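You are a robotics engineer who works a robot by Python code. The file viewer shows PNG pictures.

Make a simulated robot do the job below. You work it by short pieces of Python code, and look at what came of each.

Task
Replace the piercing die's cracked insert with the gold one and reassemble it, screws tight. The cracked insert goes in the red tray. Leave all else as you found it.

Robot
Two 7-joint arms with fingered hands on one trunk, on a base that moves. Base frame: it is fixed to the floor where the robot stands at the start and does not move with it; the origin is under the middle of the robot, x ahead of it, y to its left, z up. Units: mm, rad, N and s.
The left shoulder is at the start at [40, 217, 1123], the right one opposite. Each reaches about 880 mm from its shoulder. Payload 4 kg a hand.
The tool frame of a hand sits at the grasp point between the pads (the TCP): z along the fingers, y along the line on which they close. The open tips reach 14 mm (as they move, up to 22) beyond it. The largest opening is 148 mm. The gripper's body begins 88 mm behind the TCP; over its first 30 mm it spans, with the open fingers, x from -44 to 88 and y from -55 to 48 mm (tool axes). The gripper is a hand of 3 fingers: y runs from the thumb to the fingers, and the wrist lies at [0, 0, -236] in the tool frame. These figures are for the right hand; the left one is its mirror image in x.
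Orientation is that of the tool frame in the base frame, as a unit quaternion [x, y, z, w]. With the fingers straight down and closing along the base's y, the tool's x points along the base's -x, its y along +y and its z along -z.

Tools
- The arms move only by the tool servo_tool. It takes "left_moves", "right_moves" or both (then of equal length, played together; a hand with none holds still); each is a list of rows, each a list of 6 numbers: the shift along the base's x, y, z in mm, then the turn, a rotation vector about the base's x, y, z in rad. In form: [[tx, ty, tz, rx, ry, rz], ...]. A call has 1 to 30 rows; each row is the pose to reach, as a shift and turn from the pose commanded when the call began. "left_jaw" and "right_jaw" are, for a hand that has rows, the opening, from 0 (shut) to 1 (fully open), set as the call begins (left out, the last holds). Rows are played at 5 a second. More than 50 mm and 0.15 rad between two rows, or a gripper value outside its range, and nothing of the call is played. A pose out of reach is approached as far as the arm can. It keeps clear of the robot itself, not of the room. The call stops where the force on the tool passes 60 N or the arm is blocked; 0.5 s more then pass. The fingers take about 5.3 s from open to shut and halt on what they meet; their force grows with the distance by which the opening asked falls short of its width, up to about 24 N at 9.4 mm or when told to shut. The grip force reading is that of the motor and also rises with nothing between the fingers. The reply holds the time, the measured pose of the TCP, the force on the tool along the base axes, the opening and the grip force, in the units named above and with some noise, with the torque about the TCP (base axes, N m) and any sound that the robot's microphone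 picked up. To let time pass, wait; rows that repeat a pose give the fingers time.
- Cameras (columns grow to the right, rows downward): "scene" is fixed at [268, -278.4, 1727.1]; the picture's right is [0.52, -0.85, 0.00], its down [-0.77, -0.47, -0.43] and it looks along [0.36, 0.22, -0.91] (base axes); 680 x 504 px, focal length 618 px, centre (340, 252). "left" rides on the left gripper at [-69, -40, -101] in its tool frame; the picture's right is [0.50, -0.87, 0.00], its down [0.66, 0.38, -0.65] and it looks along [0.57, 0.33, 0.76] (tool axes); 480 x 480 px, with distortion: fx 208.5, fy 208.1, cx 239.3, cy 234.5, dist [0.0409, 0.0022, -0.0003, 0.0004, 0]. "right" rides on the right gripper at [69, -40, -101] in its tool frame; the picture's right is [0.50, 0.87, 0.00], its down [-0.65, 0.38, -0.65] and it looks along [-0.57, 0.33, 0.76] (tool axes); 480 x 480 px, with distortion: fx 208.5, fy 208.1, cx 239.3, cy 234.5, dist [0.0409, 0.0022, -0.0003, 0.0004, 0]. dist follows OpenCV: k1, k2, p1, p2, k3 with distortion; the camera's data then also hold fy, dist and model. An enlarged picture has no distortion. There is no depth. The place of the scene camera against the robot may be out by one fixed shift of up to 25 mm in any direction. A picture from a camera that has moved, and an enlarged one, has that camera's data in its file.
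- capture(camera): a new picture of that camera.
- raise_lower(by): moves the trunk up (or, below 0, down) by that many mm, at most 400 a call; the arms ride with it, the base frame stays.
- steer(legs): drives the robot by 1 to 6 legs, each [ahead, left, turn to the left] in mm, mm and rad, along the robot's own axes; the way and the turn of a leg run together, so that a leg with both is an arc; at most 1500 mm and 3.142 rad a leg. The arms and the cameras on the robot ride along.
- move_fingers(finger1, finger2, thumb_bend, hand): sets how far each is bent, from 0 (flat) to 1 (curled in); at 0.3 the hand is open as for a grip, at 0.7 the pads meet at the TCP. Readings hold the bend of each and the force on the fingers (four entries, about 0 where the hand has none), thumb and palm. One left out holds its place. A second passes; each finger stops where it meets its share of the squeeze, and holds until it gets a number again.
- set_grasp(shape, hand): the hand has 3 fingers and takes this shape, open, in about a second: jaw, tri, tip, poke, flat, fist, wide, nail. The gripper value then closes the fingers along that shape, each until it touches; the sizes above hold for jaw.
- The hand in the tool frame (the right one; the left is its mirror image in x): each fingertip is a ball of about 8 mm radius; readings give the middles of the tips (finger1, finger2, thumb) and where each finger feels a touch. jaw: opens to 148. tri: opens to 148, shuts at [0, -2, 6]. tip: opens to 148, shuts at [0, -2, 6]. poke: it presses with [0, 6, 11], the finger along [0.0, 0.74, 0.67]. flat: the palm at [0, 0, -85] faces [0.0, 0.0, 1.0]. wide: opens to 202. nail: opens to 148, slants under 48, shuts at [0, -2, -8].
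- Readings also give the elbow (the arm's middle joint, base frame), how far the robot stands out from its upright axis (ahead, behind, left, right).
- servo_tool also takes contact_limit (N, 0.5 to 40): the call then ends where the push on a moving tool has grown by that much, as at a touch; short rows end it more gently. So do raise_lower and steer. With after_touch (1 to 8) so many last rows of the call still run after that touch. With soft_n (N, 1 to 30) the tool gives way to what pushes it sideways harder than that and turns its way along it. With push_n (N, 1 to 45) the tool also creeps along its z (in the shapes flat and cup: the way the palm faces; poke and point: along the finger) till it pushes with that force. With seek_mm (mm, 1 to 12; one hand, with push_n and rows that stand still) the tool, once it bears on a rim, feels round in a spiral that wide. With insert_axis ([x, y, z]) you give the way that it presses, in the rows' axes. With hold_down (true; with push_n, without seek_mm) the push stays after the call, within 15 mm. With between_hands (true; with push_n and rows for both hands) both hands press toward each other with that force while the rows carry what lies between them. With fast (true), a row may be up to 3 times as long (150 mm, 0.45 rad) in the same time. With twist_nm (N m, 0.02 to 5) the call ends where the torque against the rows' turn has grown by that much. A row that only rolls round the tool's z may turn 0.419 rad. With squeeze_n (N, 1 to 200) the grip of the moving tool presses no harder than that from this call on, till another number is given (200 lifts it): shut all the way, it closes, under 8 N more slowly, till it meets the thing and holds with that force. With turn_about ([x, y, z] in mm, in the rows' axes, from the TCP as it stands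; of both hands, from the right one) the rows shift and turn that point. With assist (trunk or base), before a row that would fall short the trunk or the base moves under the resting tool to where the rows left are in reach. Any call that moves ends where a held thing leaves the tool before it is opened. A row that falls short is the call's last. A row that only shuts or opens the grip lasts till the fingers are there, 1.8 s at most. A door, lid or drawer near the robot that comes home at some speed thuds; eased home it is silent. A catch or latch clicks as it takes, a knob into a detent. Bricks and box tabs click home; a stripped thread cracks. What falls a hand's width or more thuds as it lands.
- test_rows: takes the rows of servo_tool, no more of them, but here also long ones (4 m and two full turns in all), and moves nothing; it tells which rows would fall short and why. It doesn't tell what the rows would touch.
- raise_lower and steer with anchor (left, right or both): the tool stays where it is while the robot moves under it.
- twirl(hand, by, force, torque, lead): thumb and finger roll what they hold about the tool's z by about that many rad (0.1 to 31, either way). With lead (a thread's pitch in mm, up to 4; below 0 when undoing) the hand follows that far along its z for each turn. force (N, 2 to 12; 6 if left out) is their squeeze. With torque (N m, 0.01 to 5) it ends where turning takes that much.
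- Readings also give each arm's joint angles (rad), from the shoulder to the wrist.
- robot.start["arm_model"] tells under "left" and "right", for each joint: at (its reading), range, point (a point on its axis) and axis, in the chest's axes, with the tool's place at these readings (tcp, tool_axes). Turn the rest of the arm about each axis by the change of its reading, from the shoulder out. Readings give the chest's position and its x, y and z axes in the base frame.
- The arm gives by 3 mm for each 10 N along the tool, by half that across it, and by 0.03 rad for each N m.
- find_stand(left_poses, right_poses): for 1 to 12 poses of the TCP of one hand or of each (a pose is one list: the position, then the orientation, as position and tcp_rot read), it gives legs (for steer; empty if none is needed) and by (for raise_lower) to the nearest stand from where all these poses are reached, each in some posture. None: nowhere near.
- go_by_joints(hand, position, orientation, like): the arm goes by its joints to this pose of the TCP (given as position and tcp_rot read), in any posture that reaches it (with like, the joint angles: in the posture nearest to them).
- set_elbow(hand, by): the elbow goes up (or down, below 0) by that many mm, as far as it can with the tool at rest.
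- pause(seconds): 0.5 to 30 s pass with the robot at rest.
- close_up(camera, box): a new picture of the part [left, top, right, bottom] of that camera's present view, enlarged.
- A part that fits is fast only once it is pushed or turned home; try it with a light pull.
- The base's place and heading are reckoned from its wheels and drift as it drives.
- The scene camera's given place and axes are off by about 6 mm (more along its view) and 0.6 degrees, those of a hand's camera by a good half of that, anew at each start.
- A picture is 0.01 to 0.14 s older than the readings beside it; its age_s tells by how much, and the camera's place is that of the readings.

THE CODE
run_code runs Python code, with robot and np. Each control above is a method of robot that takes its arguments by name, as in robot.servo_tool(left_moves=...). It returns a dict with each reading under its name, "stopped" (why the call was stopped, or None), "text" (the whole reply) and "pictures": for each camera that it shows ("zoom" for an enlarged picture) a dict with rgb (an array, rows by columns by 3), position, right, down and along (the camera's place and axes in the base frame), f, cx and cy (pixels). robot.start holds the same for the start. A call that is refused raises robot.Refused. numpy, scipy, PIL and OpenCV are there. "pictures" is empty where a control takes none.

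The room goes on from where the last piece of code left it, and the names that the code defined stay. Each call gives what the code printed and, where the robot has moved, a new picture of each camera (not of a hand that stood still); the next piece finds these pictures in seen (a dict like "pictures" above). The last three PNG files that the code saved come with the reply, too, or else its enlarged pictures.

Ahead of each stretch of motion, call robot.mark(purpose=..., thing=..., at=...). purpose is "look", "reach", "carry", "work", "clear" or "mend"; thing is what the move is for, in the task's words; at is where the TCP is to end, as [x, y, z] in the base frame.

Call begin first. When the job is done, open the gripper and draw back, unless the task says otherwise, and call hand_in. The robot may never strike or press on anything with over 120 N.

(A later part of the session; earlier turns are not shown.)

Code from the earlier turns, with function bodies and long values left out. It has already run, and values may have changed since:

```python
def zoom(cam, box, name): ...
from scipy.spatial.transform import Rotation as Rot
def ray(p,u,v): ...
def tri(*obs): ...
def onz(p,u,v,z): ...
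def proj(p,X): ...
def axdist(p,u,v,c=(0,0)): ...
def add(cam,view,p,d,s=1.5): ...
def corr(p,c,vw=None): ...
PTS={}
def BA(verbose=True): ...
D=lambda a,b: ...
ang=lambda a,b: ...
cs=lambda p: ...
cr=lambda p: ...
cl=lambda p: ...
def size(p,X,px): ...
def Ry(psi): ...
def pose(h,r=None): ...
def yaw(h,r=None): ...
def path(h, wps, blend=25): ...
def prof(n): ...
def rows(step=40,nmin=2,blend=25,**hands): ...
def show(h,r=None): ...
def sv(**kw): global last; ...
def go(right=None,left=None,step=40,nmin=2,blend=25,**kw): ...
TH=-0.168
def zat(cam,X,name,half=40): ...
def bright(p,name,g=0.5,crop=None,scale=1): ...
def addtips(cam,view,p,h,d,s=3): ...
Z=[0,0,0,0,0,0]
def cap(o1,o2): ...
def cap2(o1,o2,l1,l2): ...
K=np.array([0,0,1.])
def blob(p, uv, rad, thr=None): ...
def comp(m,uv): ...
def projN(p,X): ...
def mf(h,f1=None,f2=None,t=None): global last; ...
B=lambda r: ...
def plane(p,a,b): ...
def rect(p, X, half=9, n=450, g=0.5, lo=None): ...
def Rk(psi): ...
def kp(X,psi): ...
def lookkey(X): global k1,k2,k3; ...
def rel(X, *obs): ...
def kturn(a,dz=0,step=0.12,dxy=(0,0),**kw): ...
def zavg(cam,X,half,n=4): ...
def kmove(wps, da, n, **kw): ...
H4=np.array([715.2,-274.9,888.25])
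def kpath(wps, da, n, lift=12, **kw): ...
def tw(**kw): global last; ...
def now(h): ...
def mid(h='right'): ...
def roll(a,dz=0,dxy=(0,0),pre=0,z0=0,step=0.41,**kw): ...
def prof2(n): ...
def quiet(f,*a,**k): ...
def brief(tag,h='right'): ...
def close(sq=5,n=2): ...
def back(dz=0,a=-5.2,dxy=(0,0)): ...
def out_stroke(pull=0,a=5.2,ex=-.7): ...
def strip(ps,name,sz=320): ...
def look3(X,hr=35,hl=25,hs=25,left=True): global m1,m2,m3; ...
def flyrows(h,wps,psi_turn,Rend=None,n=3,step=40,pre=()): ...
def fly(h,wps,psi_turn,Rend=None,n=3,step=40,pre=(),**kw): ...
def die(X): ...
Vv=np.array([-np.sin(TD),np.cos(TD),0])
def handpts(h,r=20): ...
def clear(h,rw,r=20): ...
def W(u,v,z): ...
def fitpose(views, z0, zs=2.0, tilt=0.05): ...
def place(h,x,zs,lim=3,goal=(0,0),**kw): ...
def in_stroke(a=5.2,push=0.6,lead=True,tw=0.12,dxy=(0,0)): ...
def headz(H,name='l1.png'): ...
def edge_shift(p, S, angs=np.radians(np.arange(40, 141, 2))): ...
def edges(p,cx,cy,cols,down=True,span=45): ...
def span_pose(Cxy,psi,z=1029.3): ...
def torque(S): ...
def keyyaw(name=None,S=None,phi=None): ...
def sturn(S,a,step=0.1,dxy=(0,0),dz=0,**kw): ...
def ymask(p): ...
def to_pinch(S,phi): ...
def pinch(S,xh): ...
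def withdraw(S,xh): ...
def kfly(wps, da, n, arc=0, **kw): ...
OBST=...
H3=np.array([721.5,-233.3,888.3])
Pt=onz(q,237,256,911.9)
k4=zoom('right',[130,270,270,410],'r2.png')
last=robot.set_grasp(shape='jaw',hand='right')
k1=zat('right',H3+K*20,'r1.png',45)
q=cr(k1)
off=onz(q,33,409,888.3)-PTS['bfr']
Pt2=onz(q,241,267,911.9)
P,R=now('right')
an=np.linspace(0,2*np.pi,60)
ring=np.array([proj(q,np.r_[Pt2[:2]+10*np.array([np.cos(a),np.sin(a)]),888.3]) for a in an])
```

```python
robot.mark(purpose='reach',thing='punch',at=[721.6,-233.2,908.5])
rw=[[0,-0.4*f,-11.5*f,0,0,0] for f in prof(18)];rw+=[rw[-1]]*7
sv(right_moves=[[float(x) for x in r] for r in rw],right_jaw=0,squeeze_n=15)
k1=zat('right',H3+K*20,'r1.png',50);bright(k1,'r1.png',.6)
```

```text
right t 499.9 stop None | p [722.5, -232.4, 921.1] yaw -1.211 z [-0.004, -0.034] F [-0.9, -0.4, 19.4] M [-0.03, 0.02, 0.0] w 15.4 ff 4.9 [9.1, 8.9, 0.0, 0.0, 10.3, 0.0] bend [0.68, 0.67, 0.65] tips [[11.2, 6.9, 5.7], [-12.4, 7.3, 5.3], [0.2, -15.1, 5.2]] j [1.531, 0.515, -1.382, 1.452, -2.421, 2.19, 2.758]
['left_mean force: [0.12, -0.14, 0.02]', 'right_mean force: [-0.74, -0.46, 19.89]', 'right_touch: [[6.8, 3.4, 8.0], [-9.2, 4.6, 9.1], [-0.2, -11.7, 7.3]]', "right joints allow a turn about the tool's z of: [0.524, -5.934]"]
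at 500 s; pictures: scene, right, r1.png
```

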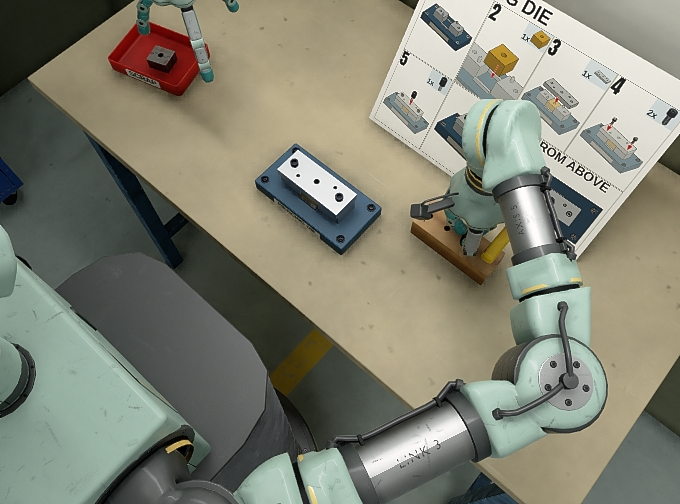

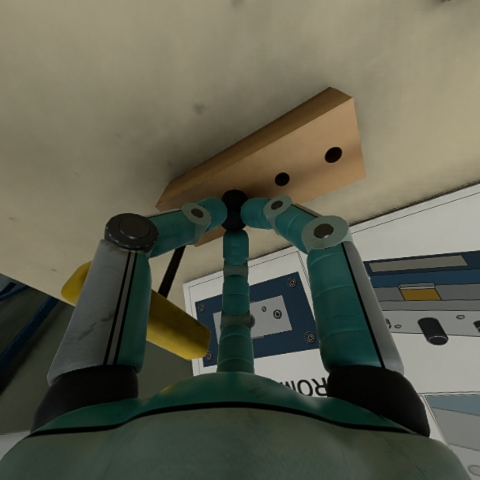

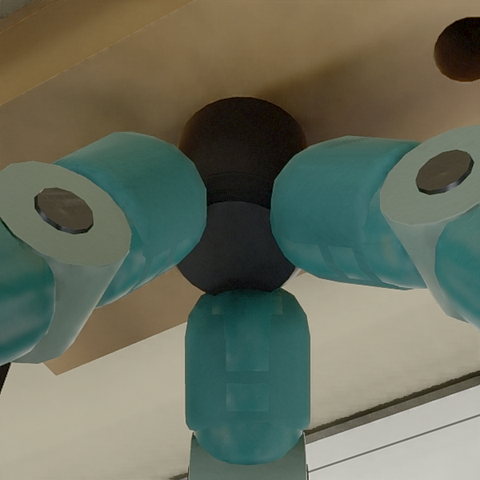

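```python
robot.mark(purpose='mend',thing='punch: grip lower on its head',at=[721.6,-233.2,908.5])
sv(right_moves=[[0,0,z,0,0,0] for z in (6,8,7,3,0)],right_jaw=0.19)
k1=zat('right',H3+K*20,'r1.png',50);bright(k1,'r1.png',.6);print(now('right')[0])
```

```text
right t 501.5 stop None | p [721.5, -232.9, 910.5] yaw -1.208 z [-0.009, -0.035] F [-0.1, 0.3, -0.5] M [-0.03, -0.01, 0.0] w 29.3 ff 0.0 [0.0, 0.0, 0.0, 0.1, 0.0, 0.0] bend [0.62, 0.63, 0.62] tips [[18.8, 10.9, 6.3], [-19.4, 11.1, 6.3], [0.2, -21.6, 5.1]] j [1.515, 0.518, -1.384, 1.463, -2.424, 2.18, 2.768]
["right joints allow a turn about the tool's z of: [0.524, -5.934]"]
[ 721.36 -232.58  909.77]
at 501 s; pictures: scene, right, r1.png
```

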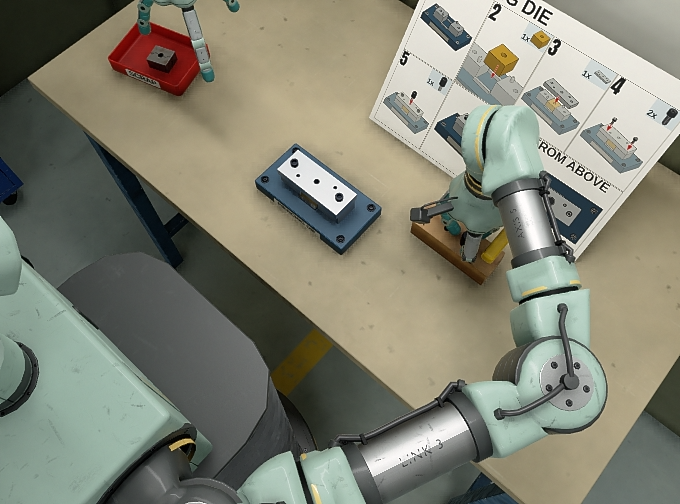

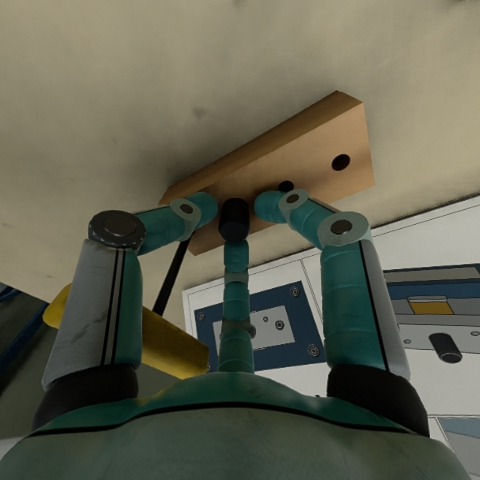

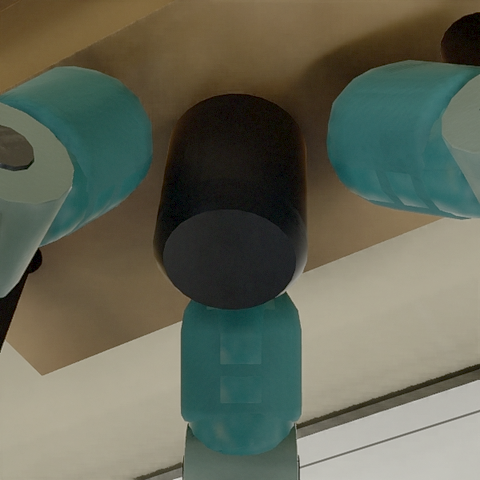

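```python
P,R=now('right');o=R.inv().apply(onz(cr(k1),230,259,911.9)-P);print(o)
sh=R.apply([o[0],o[1],0])*0.8
quiet(sv,right_moves=[[float(sh[0]),float(sh[1]),-1.0,0,0,0]])
sv(right_moves=[Z,Z],right_jaw=0,squeeze_n=15)
k1=zat('right',H3+K*20,'r1.png',50);bright(k1,'r1.png',.6)
```

```text
[-1.79 -0.85 -2.06]
right t 503.5 stop None | p [720.9, -234.7, 908.7] yaw -1.208 z [-0.011, -0.034] F [0.6, 0.4, 0.6] M [0.03, -0.03, 0.0] w 14.4 ff 10.5 [10.3, 9.5, 0.0, 0.0, 9.7, 0.0] bend [0.66, 0.67, 0.66] tips [[13.8, 7.9, 6.2], [-12.8, 7.1, 5.9], [0.7, -14.8, 6.3]] j [1.511, 0.524, -1.384, 1.463, -2.424, 2.176, 2.766]
['left_mean force: [0.13, -0.01, -0.09]', 'right_mean force: [0.2, 0.12, -0.06]', 'right_touch: [[8.5, 6.4, 5.1], [-8.6, 5.6, 5.7], [-0.7, -8.8, 5.7]]', "right joints allow a turn about the tool's z of: [0.524, -5.934]"]
at 504 s; pictures: scene, right, r1.png
```

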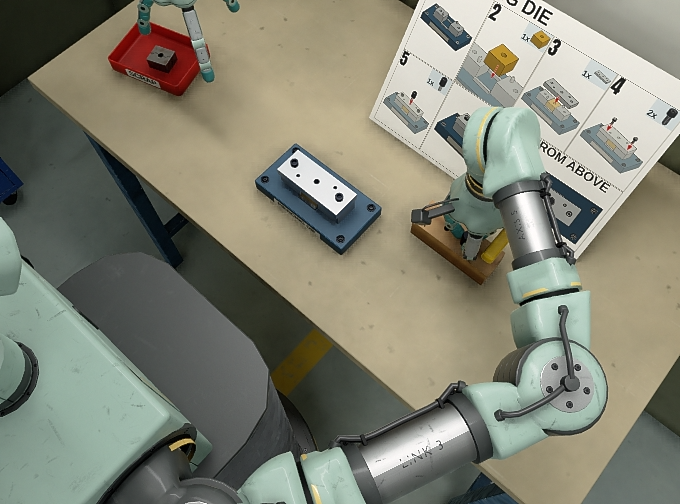

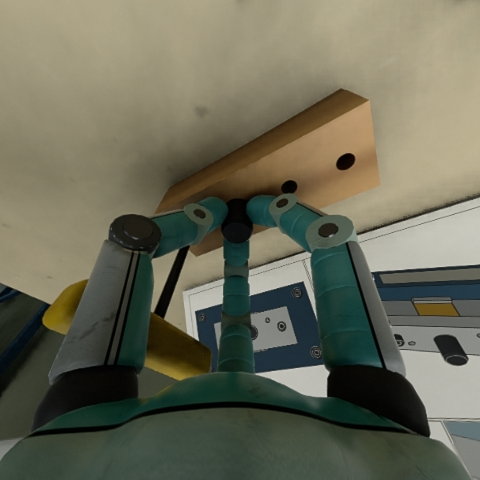

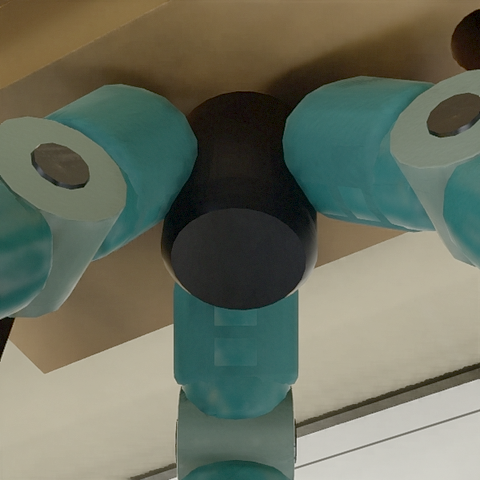

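```python
P,R=mid();ptip=R.inv().apply([0,0,-44.4])+np.array([0.3,0.3,0]);pax=R.inv().apply(-K)
HC=W(-0.4,-0.5,911.7);da=TH-yaw('right');Re=Rot.from_rotvec(K*da)*R;tg=HC+K*8-Re.apply(ptip);print(HC,ptip,tg)
robot.mark(purpose='carry',thing='punch into the die',at=[float(tg[0]),float(tg[1]),932.0])
sv(right_moves=[[0,0.8*z/30,z,0,0,0] for z in (3,8,13,18,23,28,32)],contact_limit=5)
if last['stopped'] is None and min(last['right_finger forces'][i] for i in (0,1,4))>5:
    P,R=mid();OBST=OBST[:-1]
    rw=flyrows('right',[P+Vv*70+K*45,tg+K*48-Vv*8,tg],da,None,n=12,step=36)
    pp=P+np.array(rw)[:,:3];print(clear('right',rw,16));print((pp-K*44.4).round(0))
    if all(p[2]-44.4>926 for p in pp if -75<p[1]<-15):
        sv(right_moves=rw)
        X=HC+K*8
        k1=zat('right',X,'r1.png',28);k2=zat('left',X,'l1.png',18);k3=zat('scene',X,'s1.png',20)
        bright(k1,'r1.png',.7);bright(k2,'l1.png',.7);bright(k3,'s1.png',.7)
```

```text
[682.31  11.41 911.7 ] [ 1.54  1.3  44.37] [682.55  11.06 964.12]
right t 505.4 stop None | p [719.8, -234.4, 941.2] yaw -1.208 z [-0.011, -0.034] F [0.1, -0.4, -0.6] M [0.02, 0.01, -0.06] w 14.8 ff 15.2 [14.6, 12.8, 0.1, 0.0, 13.7, 0.0] bend [0.66, 0.67, 0.66] tips [[13.8, 7.9, 6.2], [-12.3, 8.1, 4.5], [-0.2, -14.6, 5.3]] j [1.58, 0.518, -1.395, 1.45, -2.4, 2.227, 2.737]
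['right_touch: [[9.8, 6.5, 5.7], [-7.1, 5.9, 4.6], [0.4, -9.3, 4.1]]', "right joints allow a turn about the tool's z of: [0.524, -5.934]"]
[  4.  18.  44.  73. 102. 131. 158. 181. 197. 207. 210. 210.]
[[ 721. -228.  901.]
 [ 722. -211.  910.]
 [ 721. -183.  921.]
 [ 717. -152.  931.]
 [ 712. -120.  939.]
 [ 705.  -87.  943.]
 [ 698.  -57.  946.]
 [ 692.  -31.  944.]
 [ 687.   -9.  940.]
 [ 683.    5.  931.]
 [ 683.   10.  923.]
 [ 683.   11.  920.]]
right t 508.1 stop None | p [683.9, 11.7, 963.1] yaw -0.173 z [0.03, -0.023] F [0.0, -0.8, -0.2] M [-0.01, 0.02, 0.01] w 14.5 ff 15.1 [14.6, 13.2, 0.0, 0.0, 13.6, 0.1] bend [0.66, 0.67, 0.66] tips [[13.8, 7.9, 6.2], [-11.5, 6.4, 4.9], [-0.2, -14.6, 5.3]] j [1.67, 0.061, -1.45, 1.491, -2.253, 2.124, 2.269]
['right_touch: [[9.1, 6.6, 6.8], [-7.5, 5.5, 4.9], [-0.7, -9.2, 4.9]]', "right joints allow a turn about the tool's z of: [1.047, -5.411]"]
at 508 s; pictures: scene, right, r1.png, l1.png, s1.png
```

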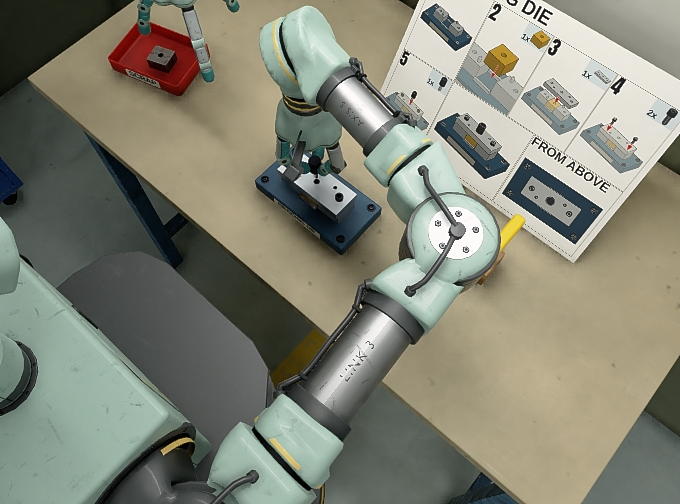

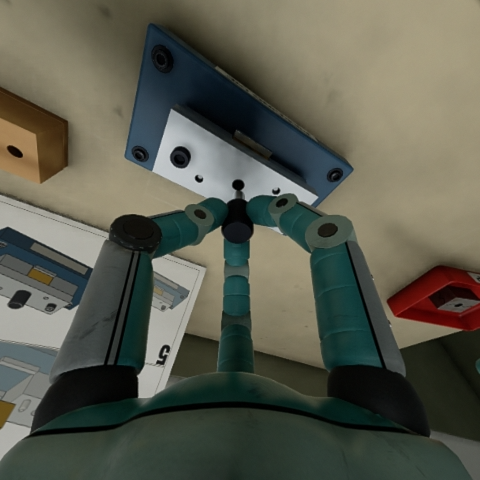

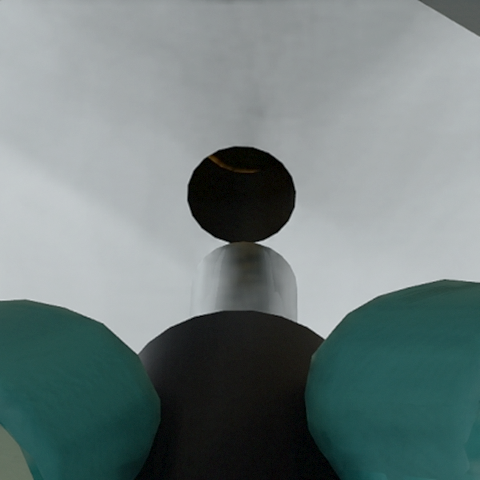

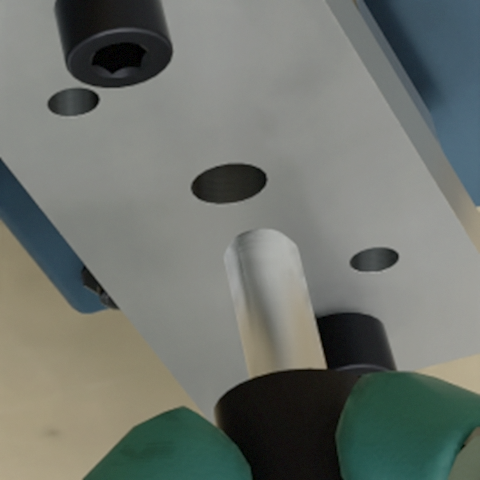

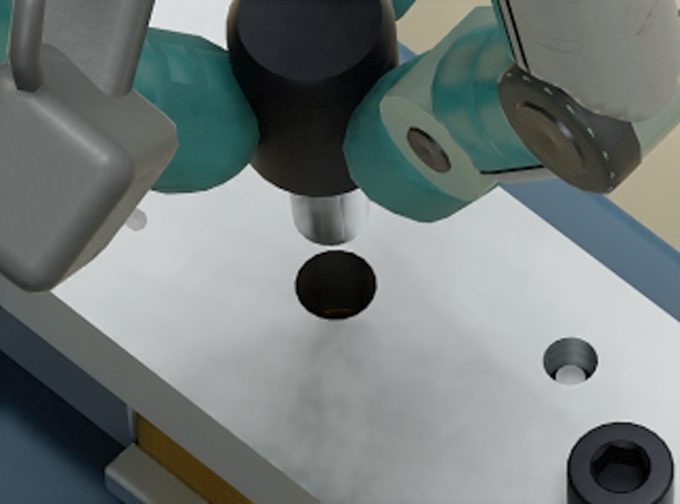

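```python
d=rel(HC,(cr(k1),(242,194),(244.5,287)),(cl(k2),(229,183),(261,252.5)),(cs(k3),(336,285),(329,211)))
X=HC+K*32
j1=zat('right',X,'r2.png',45);j2=zat('left',X,'l2.png',28);j3=zat('scene',X,'s2.png',22)
bright(j1,'r2.png',.55);bright(j2,'l2.png',.55);bright(j3,'s2.png',.55)
for c in (cr(j1),cl(j2),cs(j3)): print(proj(c,HC),proj(c,HC+d),proj(c,HC+d+K*46.5))
```

```text
rel [ 2.49  1.72 11.84] res [ 1.9  1.5 -0.5  0.4  2.6  2.2]
[246.98 114.93] [249.74 173.82] [237.48 392.5 ]
[200.79  96.08] [221.05 141.04] [281.6  375.25]
[348.24 383.2 ] [344.28 318.57] [331.6  128.05]
at 508 s; pictures: r2.png, l2.png, s2.png
```

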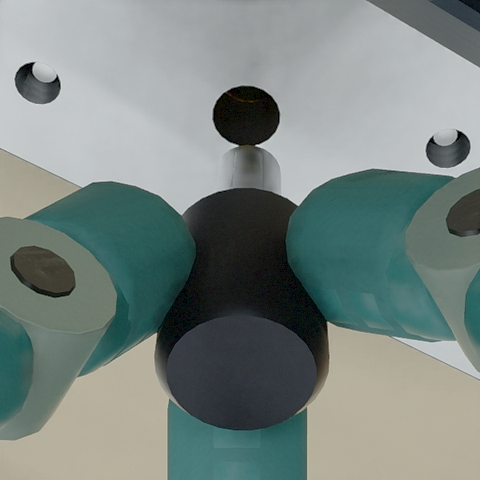

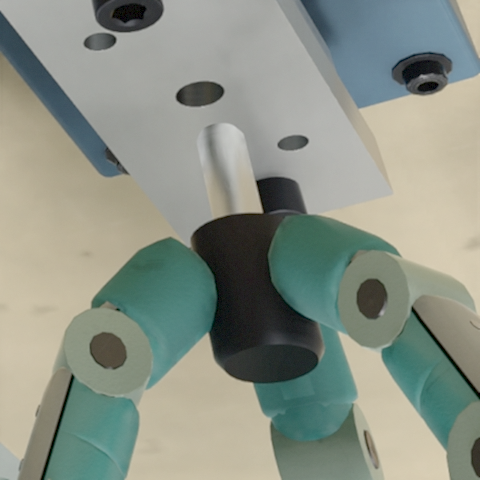

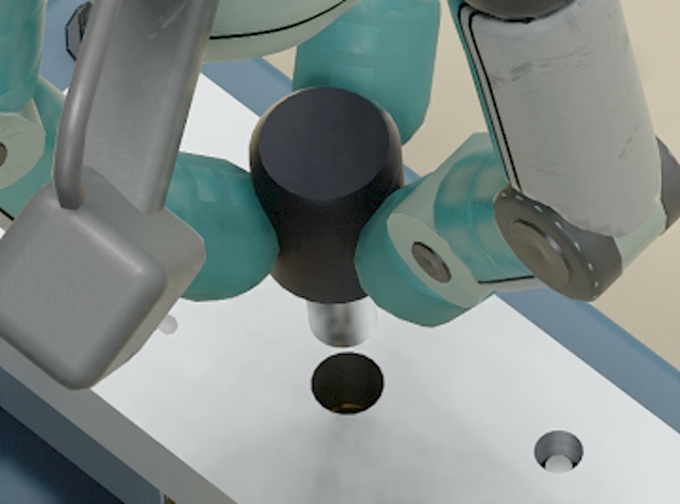

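```python
d2=rel(HC,(cr(j1),(246.5,115.5),(242,372.5)),(cl(j2),(200,94),(271,363.5)),(cs(j3),(347.5,383),(325,144)))
ax=(d-d2)/np.linalg.norm(d-d2);print(ax.round(4).tolist(),np.linalg.norm(d-d2))
P,R=mid();print(P,R.inv().apply(HC+d-P),R.inv().apply(HC+d2-P))
```

```text
rel [ 1.12  1.79 56.25] res [ 0.3  0.1 -0.1  0.1  0.4  0.1]
[0.0307, -0.0016, -0.9995] 44.426346615561734
[683.65  12.06 963.66] [ 0.41  1.95 40.1 ] [ 0.27  1.01 -4.32]
at 508 s; pictures: none, as the robot has not moved
```

```python
rv=np.cross(ax,-K)*0.9;T=HC+d-P
sv(right_moves=[[float(x) for x in np.r_[-d[0]*f,-d[1]*f,z,rv*f]] for f,z in ((.6,-3),(1,-8))],turn_about=[float(x) for x in T])
X=HC+K*26
j1=zat('right',X,'r2.png',45);j2=zat('left',X,'l2.png',26);j3=zat('scene',X,'s2.png',20)
bright(j1,'r2.png',.7);bright(j2,'l2.png',.7);bright(j3,'s2.png',.7)
for c in (cr(j1),cl(j2),cs(j3)): print(proj(c,HC),proj(c,HC+K*3.8),proj(c,HC+K*48.2))
```

```text
right t 508.8 stop None | p [681.7, 8.5, 954.8] yaw -0.172 z [-0.002, -0.024] F [-0.1, 0.5, -0.8] M [-0.01, 0.04, -0.01] w 14.5 ff 14.6 [14.5, 13.2, 0.1, 0.0, 13.6, 0.1] bend [0.66, 0.67, 0.66] tips [[13.8, 7.9, 6.2], [-11.5, 6.4, 4.9], [-0.2, -14.6, 5.3]] j [1.656, 0.059, -1.459, 1.468, -2.238, 2.126, 2.248]
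['right_touch: [[8.6, 5.5, 5.8], [-8.7, 6.9, 5.2], [0.0, -9.2, 4.9]]', "right joints allow a turn about the tool's z of: [1.047, -5.411]"]
[243.07 139.2 ] [242.61 152.5 ] [235.62 352.97]
[206.43 113.23] [210.97 131.08] [269.73 362.07]
[349.14 360.03] [348.06 343.86] [334.87 145.9 ]
at 509 s; pictures: scene, right, r2.png, l2.png, s2.png
```

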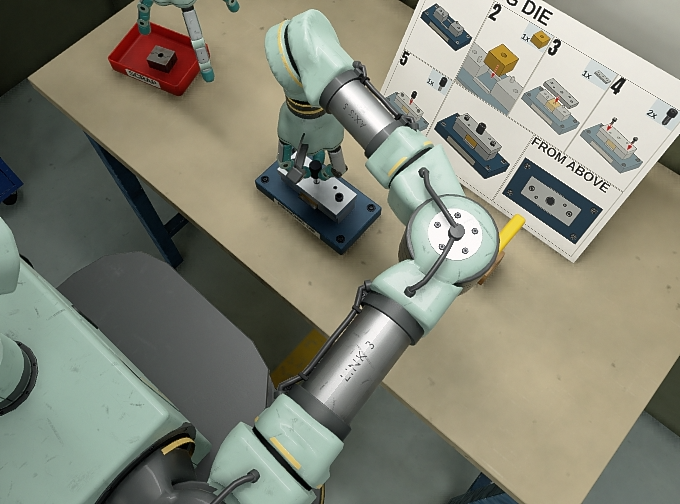

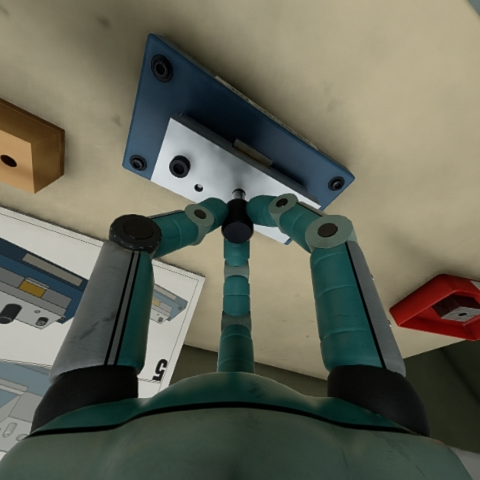

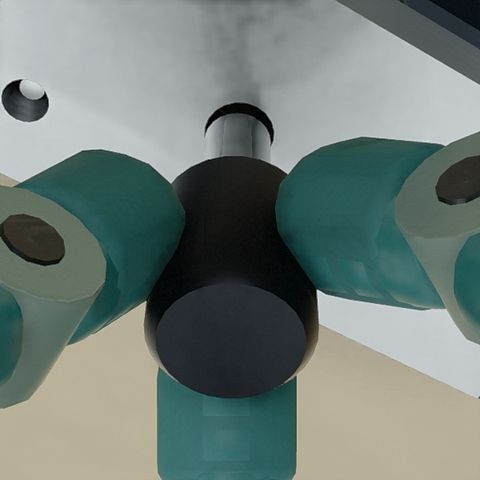

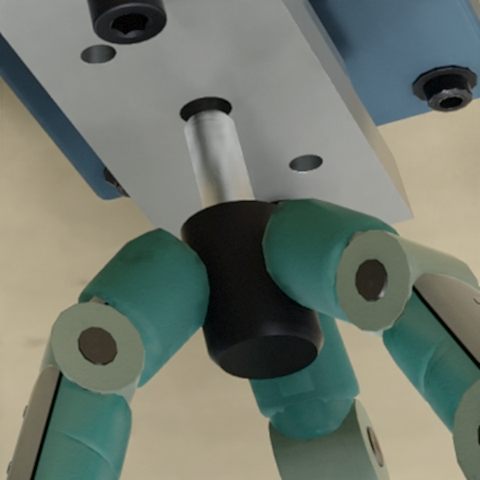

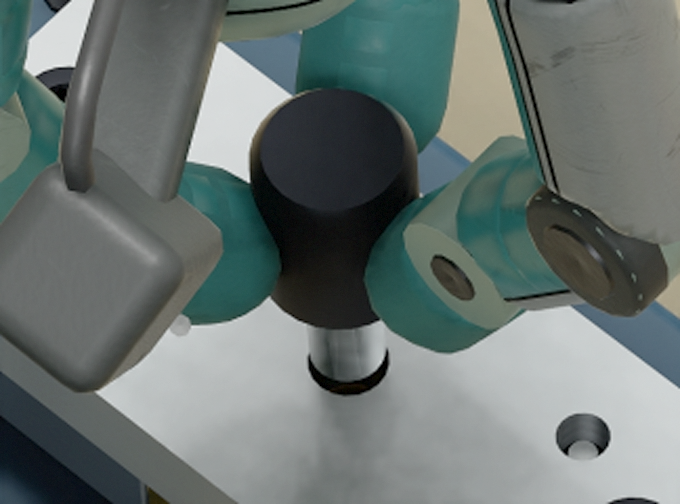

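```python
robot.mark(purpose='work',thing='punch: slide it home in the die',at=[682.0,10.0,931.0])
sv(right_moves=[[0,0,-z,0,0,0] for z in (2,4.5,7,10,13,16,19,22,24,25.5,27)],contact_limit=6)
b2=zoom('scene',[265,140,378,224],'s2.png');X=HC+K*12
j1=zat('right',X,'r2.png',50);j2=zat('left',X,'l2.png',26);bright(j1,'r2.png',.7);bright(j2,'l2.png',.7)
```

```text
right t 511.2 stop None | p [682.7, 9.5, 930.6] yaw -0.174 z [0.0, -0.022] F [0.4, 0.8, 4.5] M [0.0, 0.0, -0.01] w 14.4 ff 14.6 [15.1, 14.4, 0.1, 0.0, 13.9, 0.0] bend [0.66, 0.67, 0.66] tips [[13.8, 7.9, 6.2], [-11.5, 6.4, 4.9], [-0.2, -14.6, 5.3]] j [1.611, 0.065, -1.473, 1.484, -2.262, 2.093, 2.274]
['right_touch: [[9.0, 6.3, 6.8], [-8.2, 5.7, 5.0], [-0.3, -8.5, 4.9]]', "right joints allow a turn about the tool's z of: [1.047, -5.411]"]
at 511 s; pictures: scene, right, s2.png, r2.png, l2.png
```

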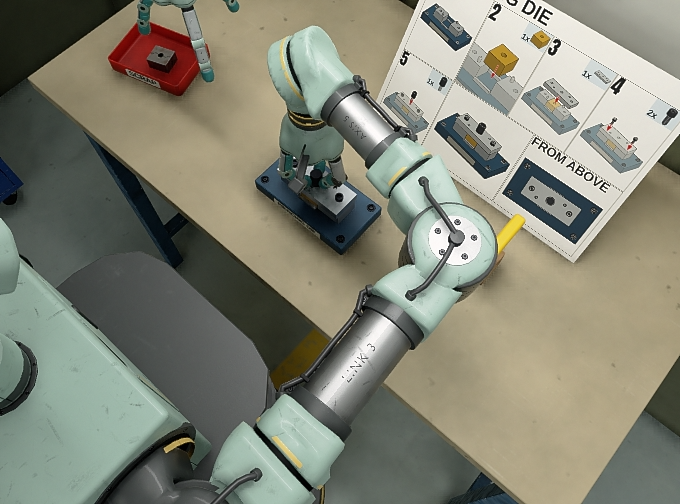

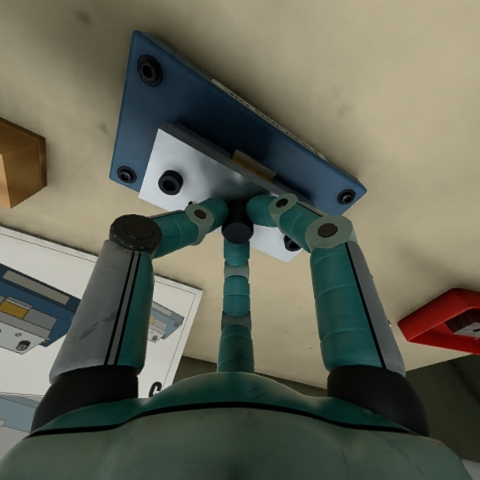

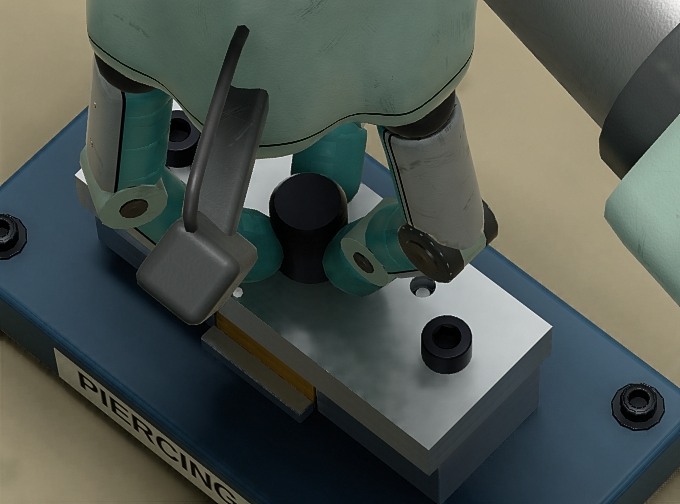

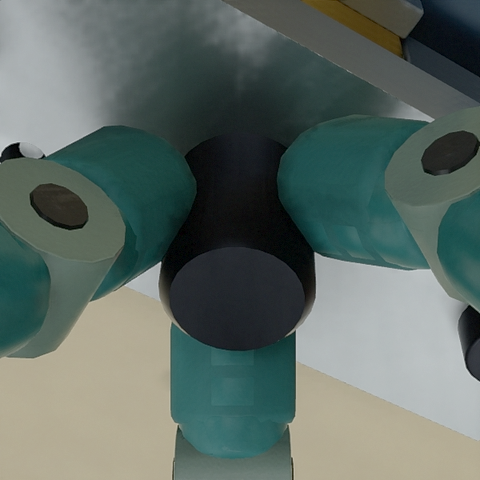

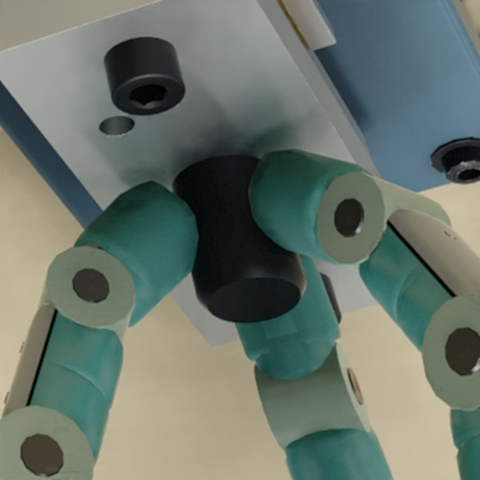

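```python
robot.mark(purpose='clear',thing='punch',at=[575.0,-130.0,1070.0])
sv(right_moves=[[0,0,2.5,0,0,0]],right_jaw=0.2)
b2=zoom('scene',[265,140,378,224],'s2.png');X=HC+K*8
j2=zat('left',X,'l2.png',20);bright(j2,'l2.png',.7)
P,R=mid();rw=flyrows('right',[P+K*110,[640,-40,1070],[575,-130,1070]],0,Ry(TH),n=9,step=42);print((P+np.array(rw)[:,:3]).round(0))
print(robot.test_rows(right_moves=rw)['text'])
```

```text
right t 512.0 stop None | p [682.4, 9.2, 930.1] yaw -0.174 z [-0.004, -0.024] F [-0.1, 0.0, 0.4] M [0.0, -0.03, 0.05] w 20.8 ff 0.2 [0.1, 0.0, 0.0, 0.1, 0.0, 0.0] bend [0.64, 0.65, 0.64] tips [[16.9, 10.1, 7.1], [-15.7, 9.0, 5.9], [-0.3, -18.0, 5.6]] j [1.611, 0.065, -1.473, 1.484, -2.262, 2.093, 2.274]
["right joints allow a turn about the tool's z of: [1.047, -5.411]"]
[[ 682.    9.  944.]
 [ 680.    7.  972.]
 [ 672.   -2. 1006.]
 [ 660.  -17. 1032.]
 [ 643.  -38. 1051.]
 [ 623.  -65. 1062.]
 [ 599.  -97. 1068.]
 [ 582. -121. 1070.]
 [ 575. -130. 1070.]]
every row is in reach
right fingertips at the last pose, as now bent (base frame): [[557.0, -116.0, 1063.0], [594.0, -123.0, 1064.0], [571.0, -150.0, 1064.0]]
at 512 s; pictures: scene, right, s2.png, l2.png
```

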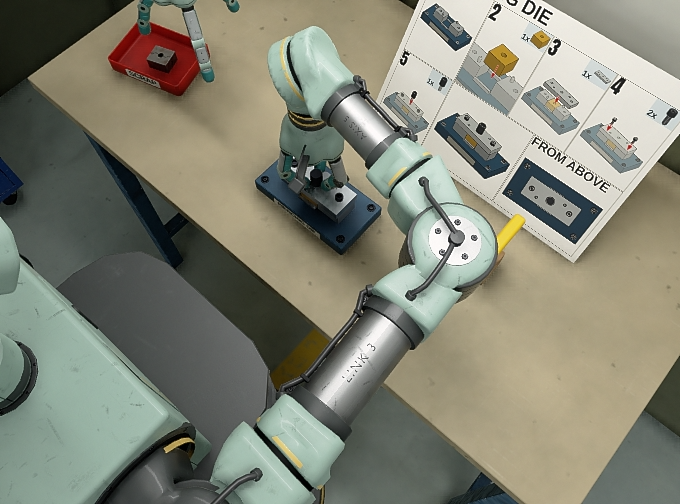

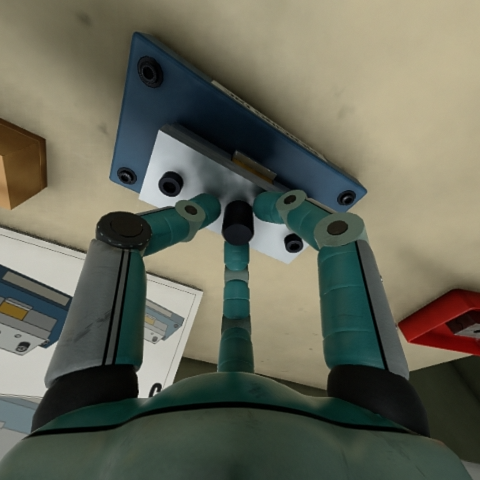

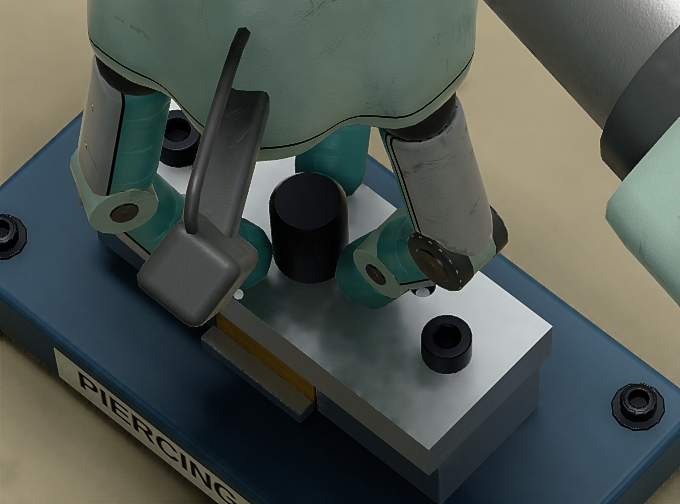

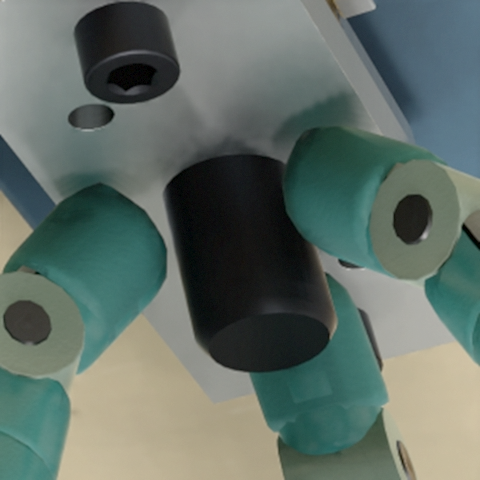

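```python
sv(right_moves=rw,right_jaw=1)
b2=zoom('scene',[265,140,378,224],'s2.png')
j2=zat('left',HC,'l2.png',45);bright(j2,'l2.png',.7)
zoom('scene',[95,10,225,106],'s1.png')
```

```text
right t 514.3 stop None | p [573.3, -129.9, 1070.8] yaw -0.166 z [0.004, -0.0] F [-0.9, -0.2, -0.3] M [0.01, -0.01, -0.01] w 145.9 ff 0.1 [0.1, 0.0, 0.0, 0.1, 0.0, 0.1] bend [0.3, 0.3, 0.31] tips [[69.7, 40.9, 6.3], [-71.1, 40.4, 6.2], [0.5, -82.2, 4.7]] j [1.85, 0.496, -1.293, 1.953, -2.054, 2.34, 2.232]
["right joints allow a turn about the tool's z of: [1.047, -5.236]"]
at 514 s; pictures: scene, right, s2.png, l2.png, s1.png
```

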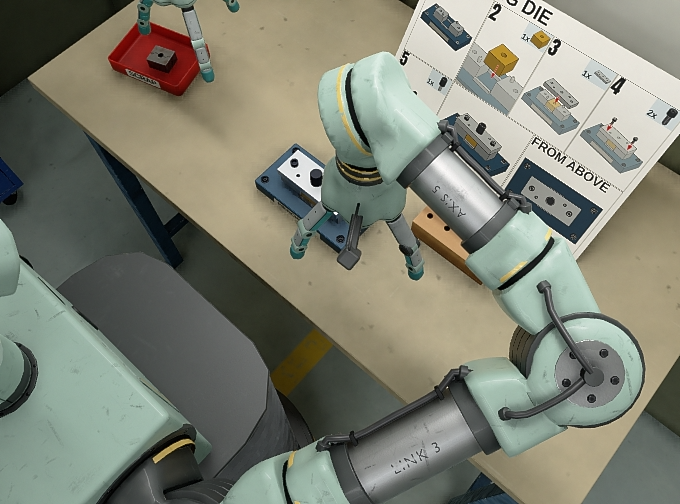

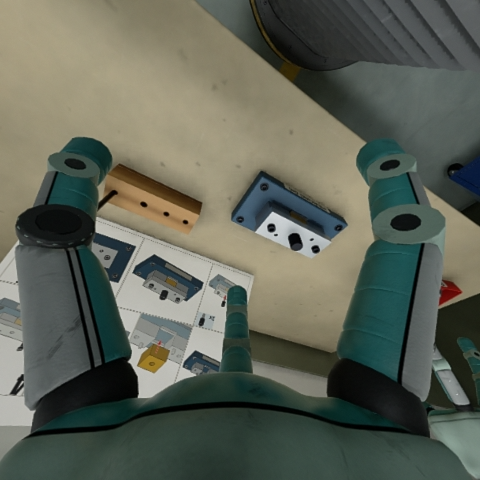

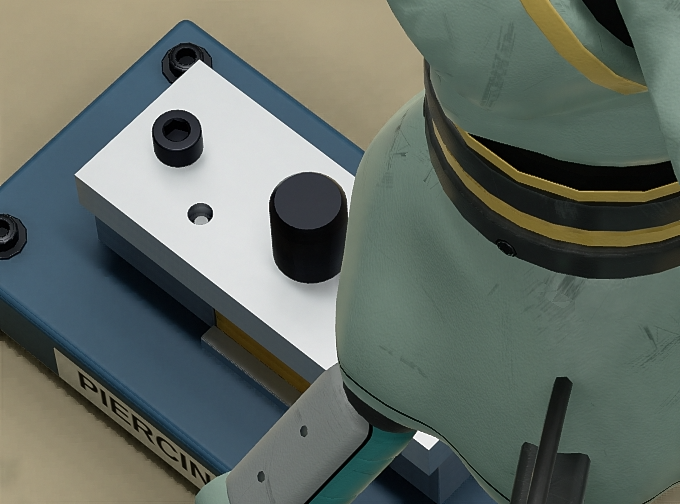

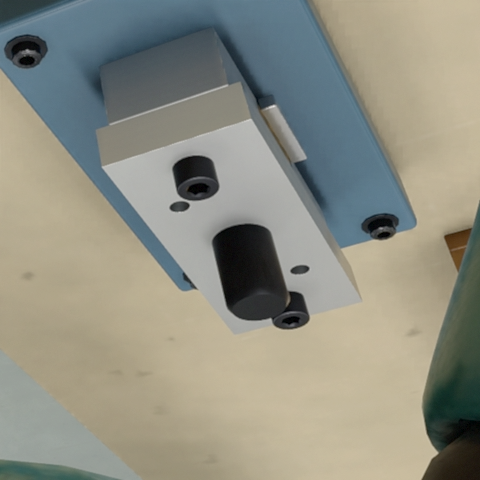

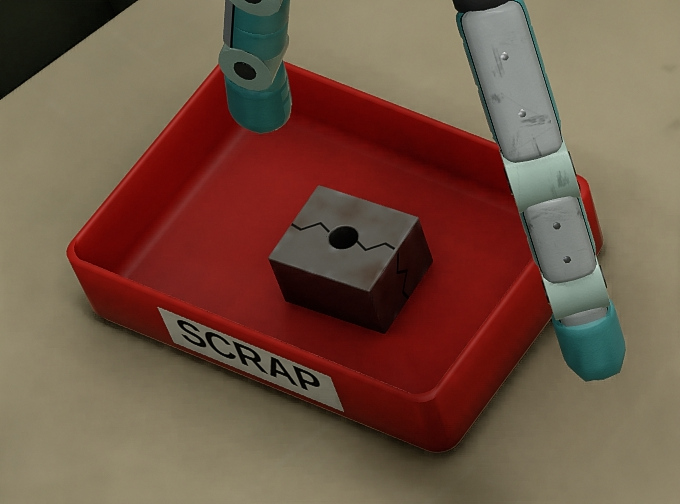

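```python
j1=zat('right',HC-K*8,'r2.png',48);bright(j1,'r2.png',.7)
j3=zat('right',H4+Vv*35,'r1.png',60);bright(j3,'r1.png',.8)
print(last['text'])
```

```text
time: 514.3
left_position: [759.8, 280.1, 1009.4]
left_tcp_rot: [-0.647, 0.763, -0.003, 0.0]
left_force: [-1.7, -0.3, -0.1]
left_moment: [0.02, -0.02, -0.02]
left_gripper_width: 147.8
left_finger_force: 0.1
left_shape: jaw
left_bend: [0.3, 0.3, 0.3]
left_finger forces: [0.0, 0.0, 0.0, 0.1, 0.0, 0.1]
left_fingertips: [[-70.2, 41.0, 5.7], [70.9, 40.9, 6.2], [-0.4, -82.6, 6.1]]
left_joint angles: [1.857, 0.915, -1.599, 1.599, -2.162, 2.189, -0.058]
left_elbow: [559.0, 473.4, 1191.3]
right_position: [573.3, -129.9, 1070.8]
right_tcp_rot: [0.083, 0.997, 0.0, 0.002]
right_force: [-0.9, -0.2, -0.3]
right_moment: [0.01, -0.01, -0.01]
right_gripper_width: 145.9
right_finger_force: 0.1
right_shape: jaw
right_bend: [0.3, 0.3, 0.31]
right_finger forces: [0.1, 0.0, 0.0, 0.1, 0.0, 0.1]
right_fingertips: [[69.7, 40.9, 6.3], [-71.1, 40.4, 6.2], [0.5, -82.2, 4.7]]
right_joint angles: [1.85, 0.496, -1.293, 1.953, -2.054, 2.34, 2.232]
right_elbow: [487.7, -381.4, 1221.2]
right joints allow a turn about the tool's z of: [1.047, -5.236]
trunk travel left (down, up): [-292.0, 214.0]
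robot x, y, heading: [200.7, 39.0, -0.175]
stands out: [603.0, 276.0, 557.0, 432.0]
chest position: [201.9, 41.2, 1121.4]
chest axes: [[0.9841, -0.1778, -0.0044], [0.1778, 0.9841, -0.0007], [0.0045, -0.0001, 1.0]]
at 514 s; pictures: r2.png, r1.png
```

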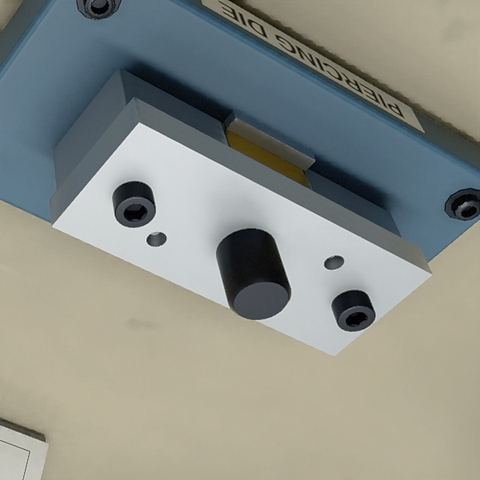

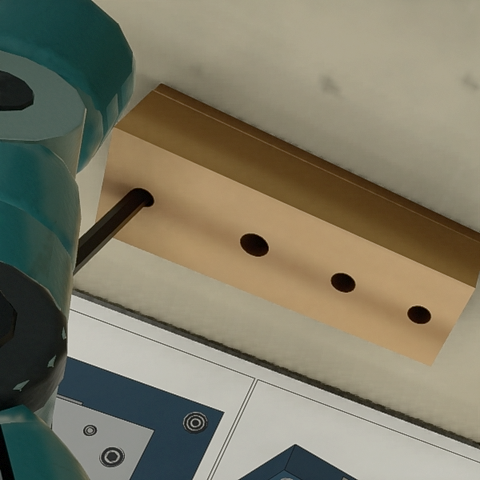

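Request:
hand_in()

```text
Handed in.
```

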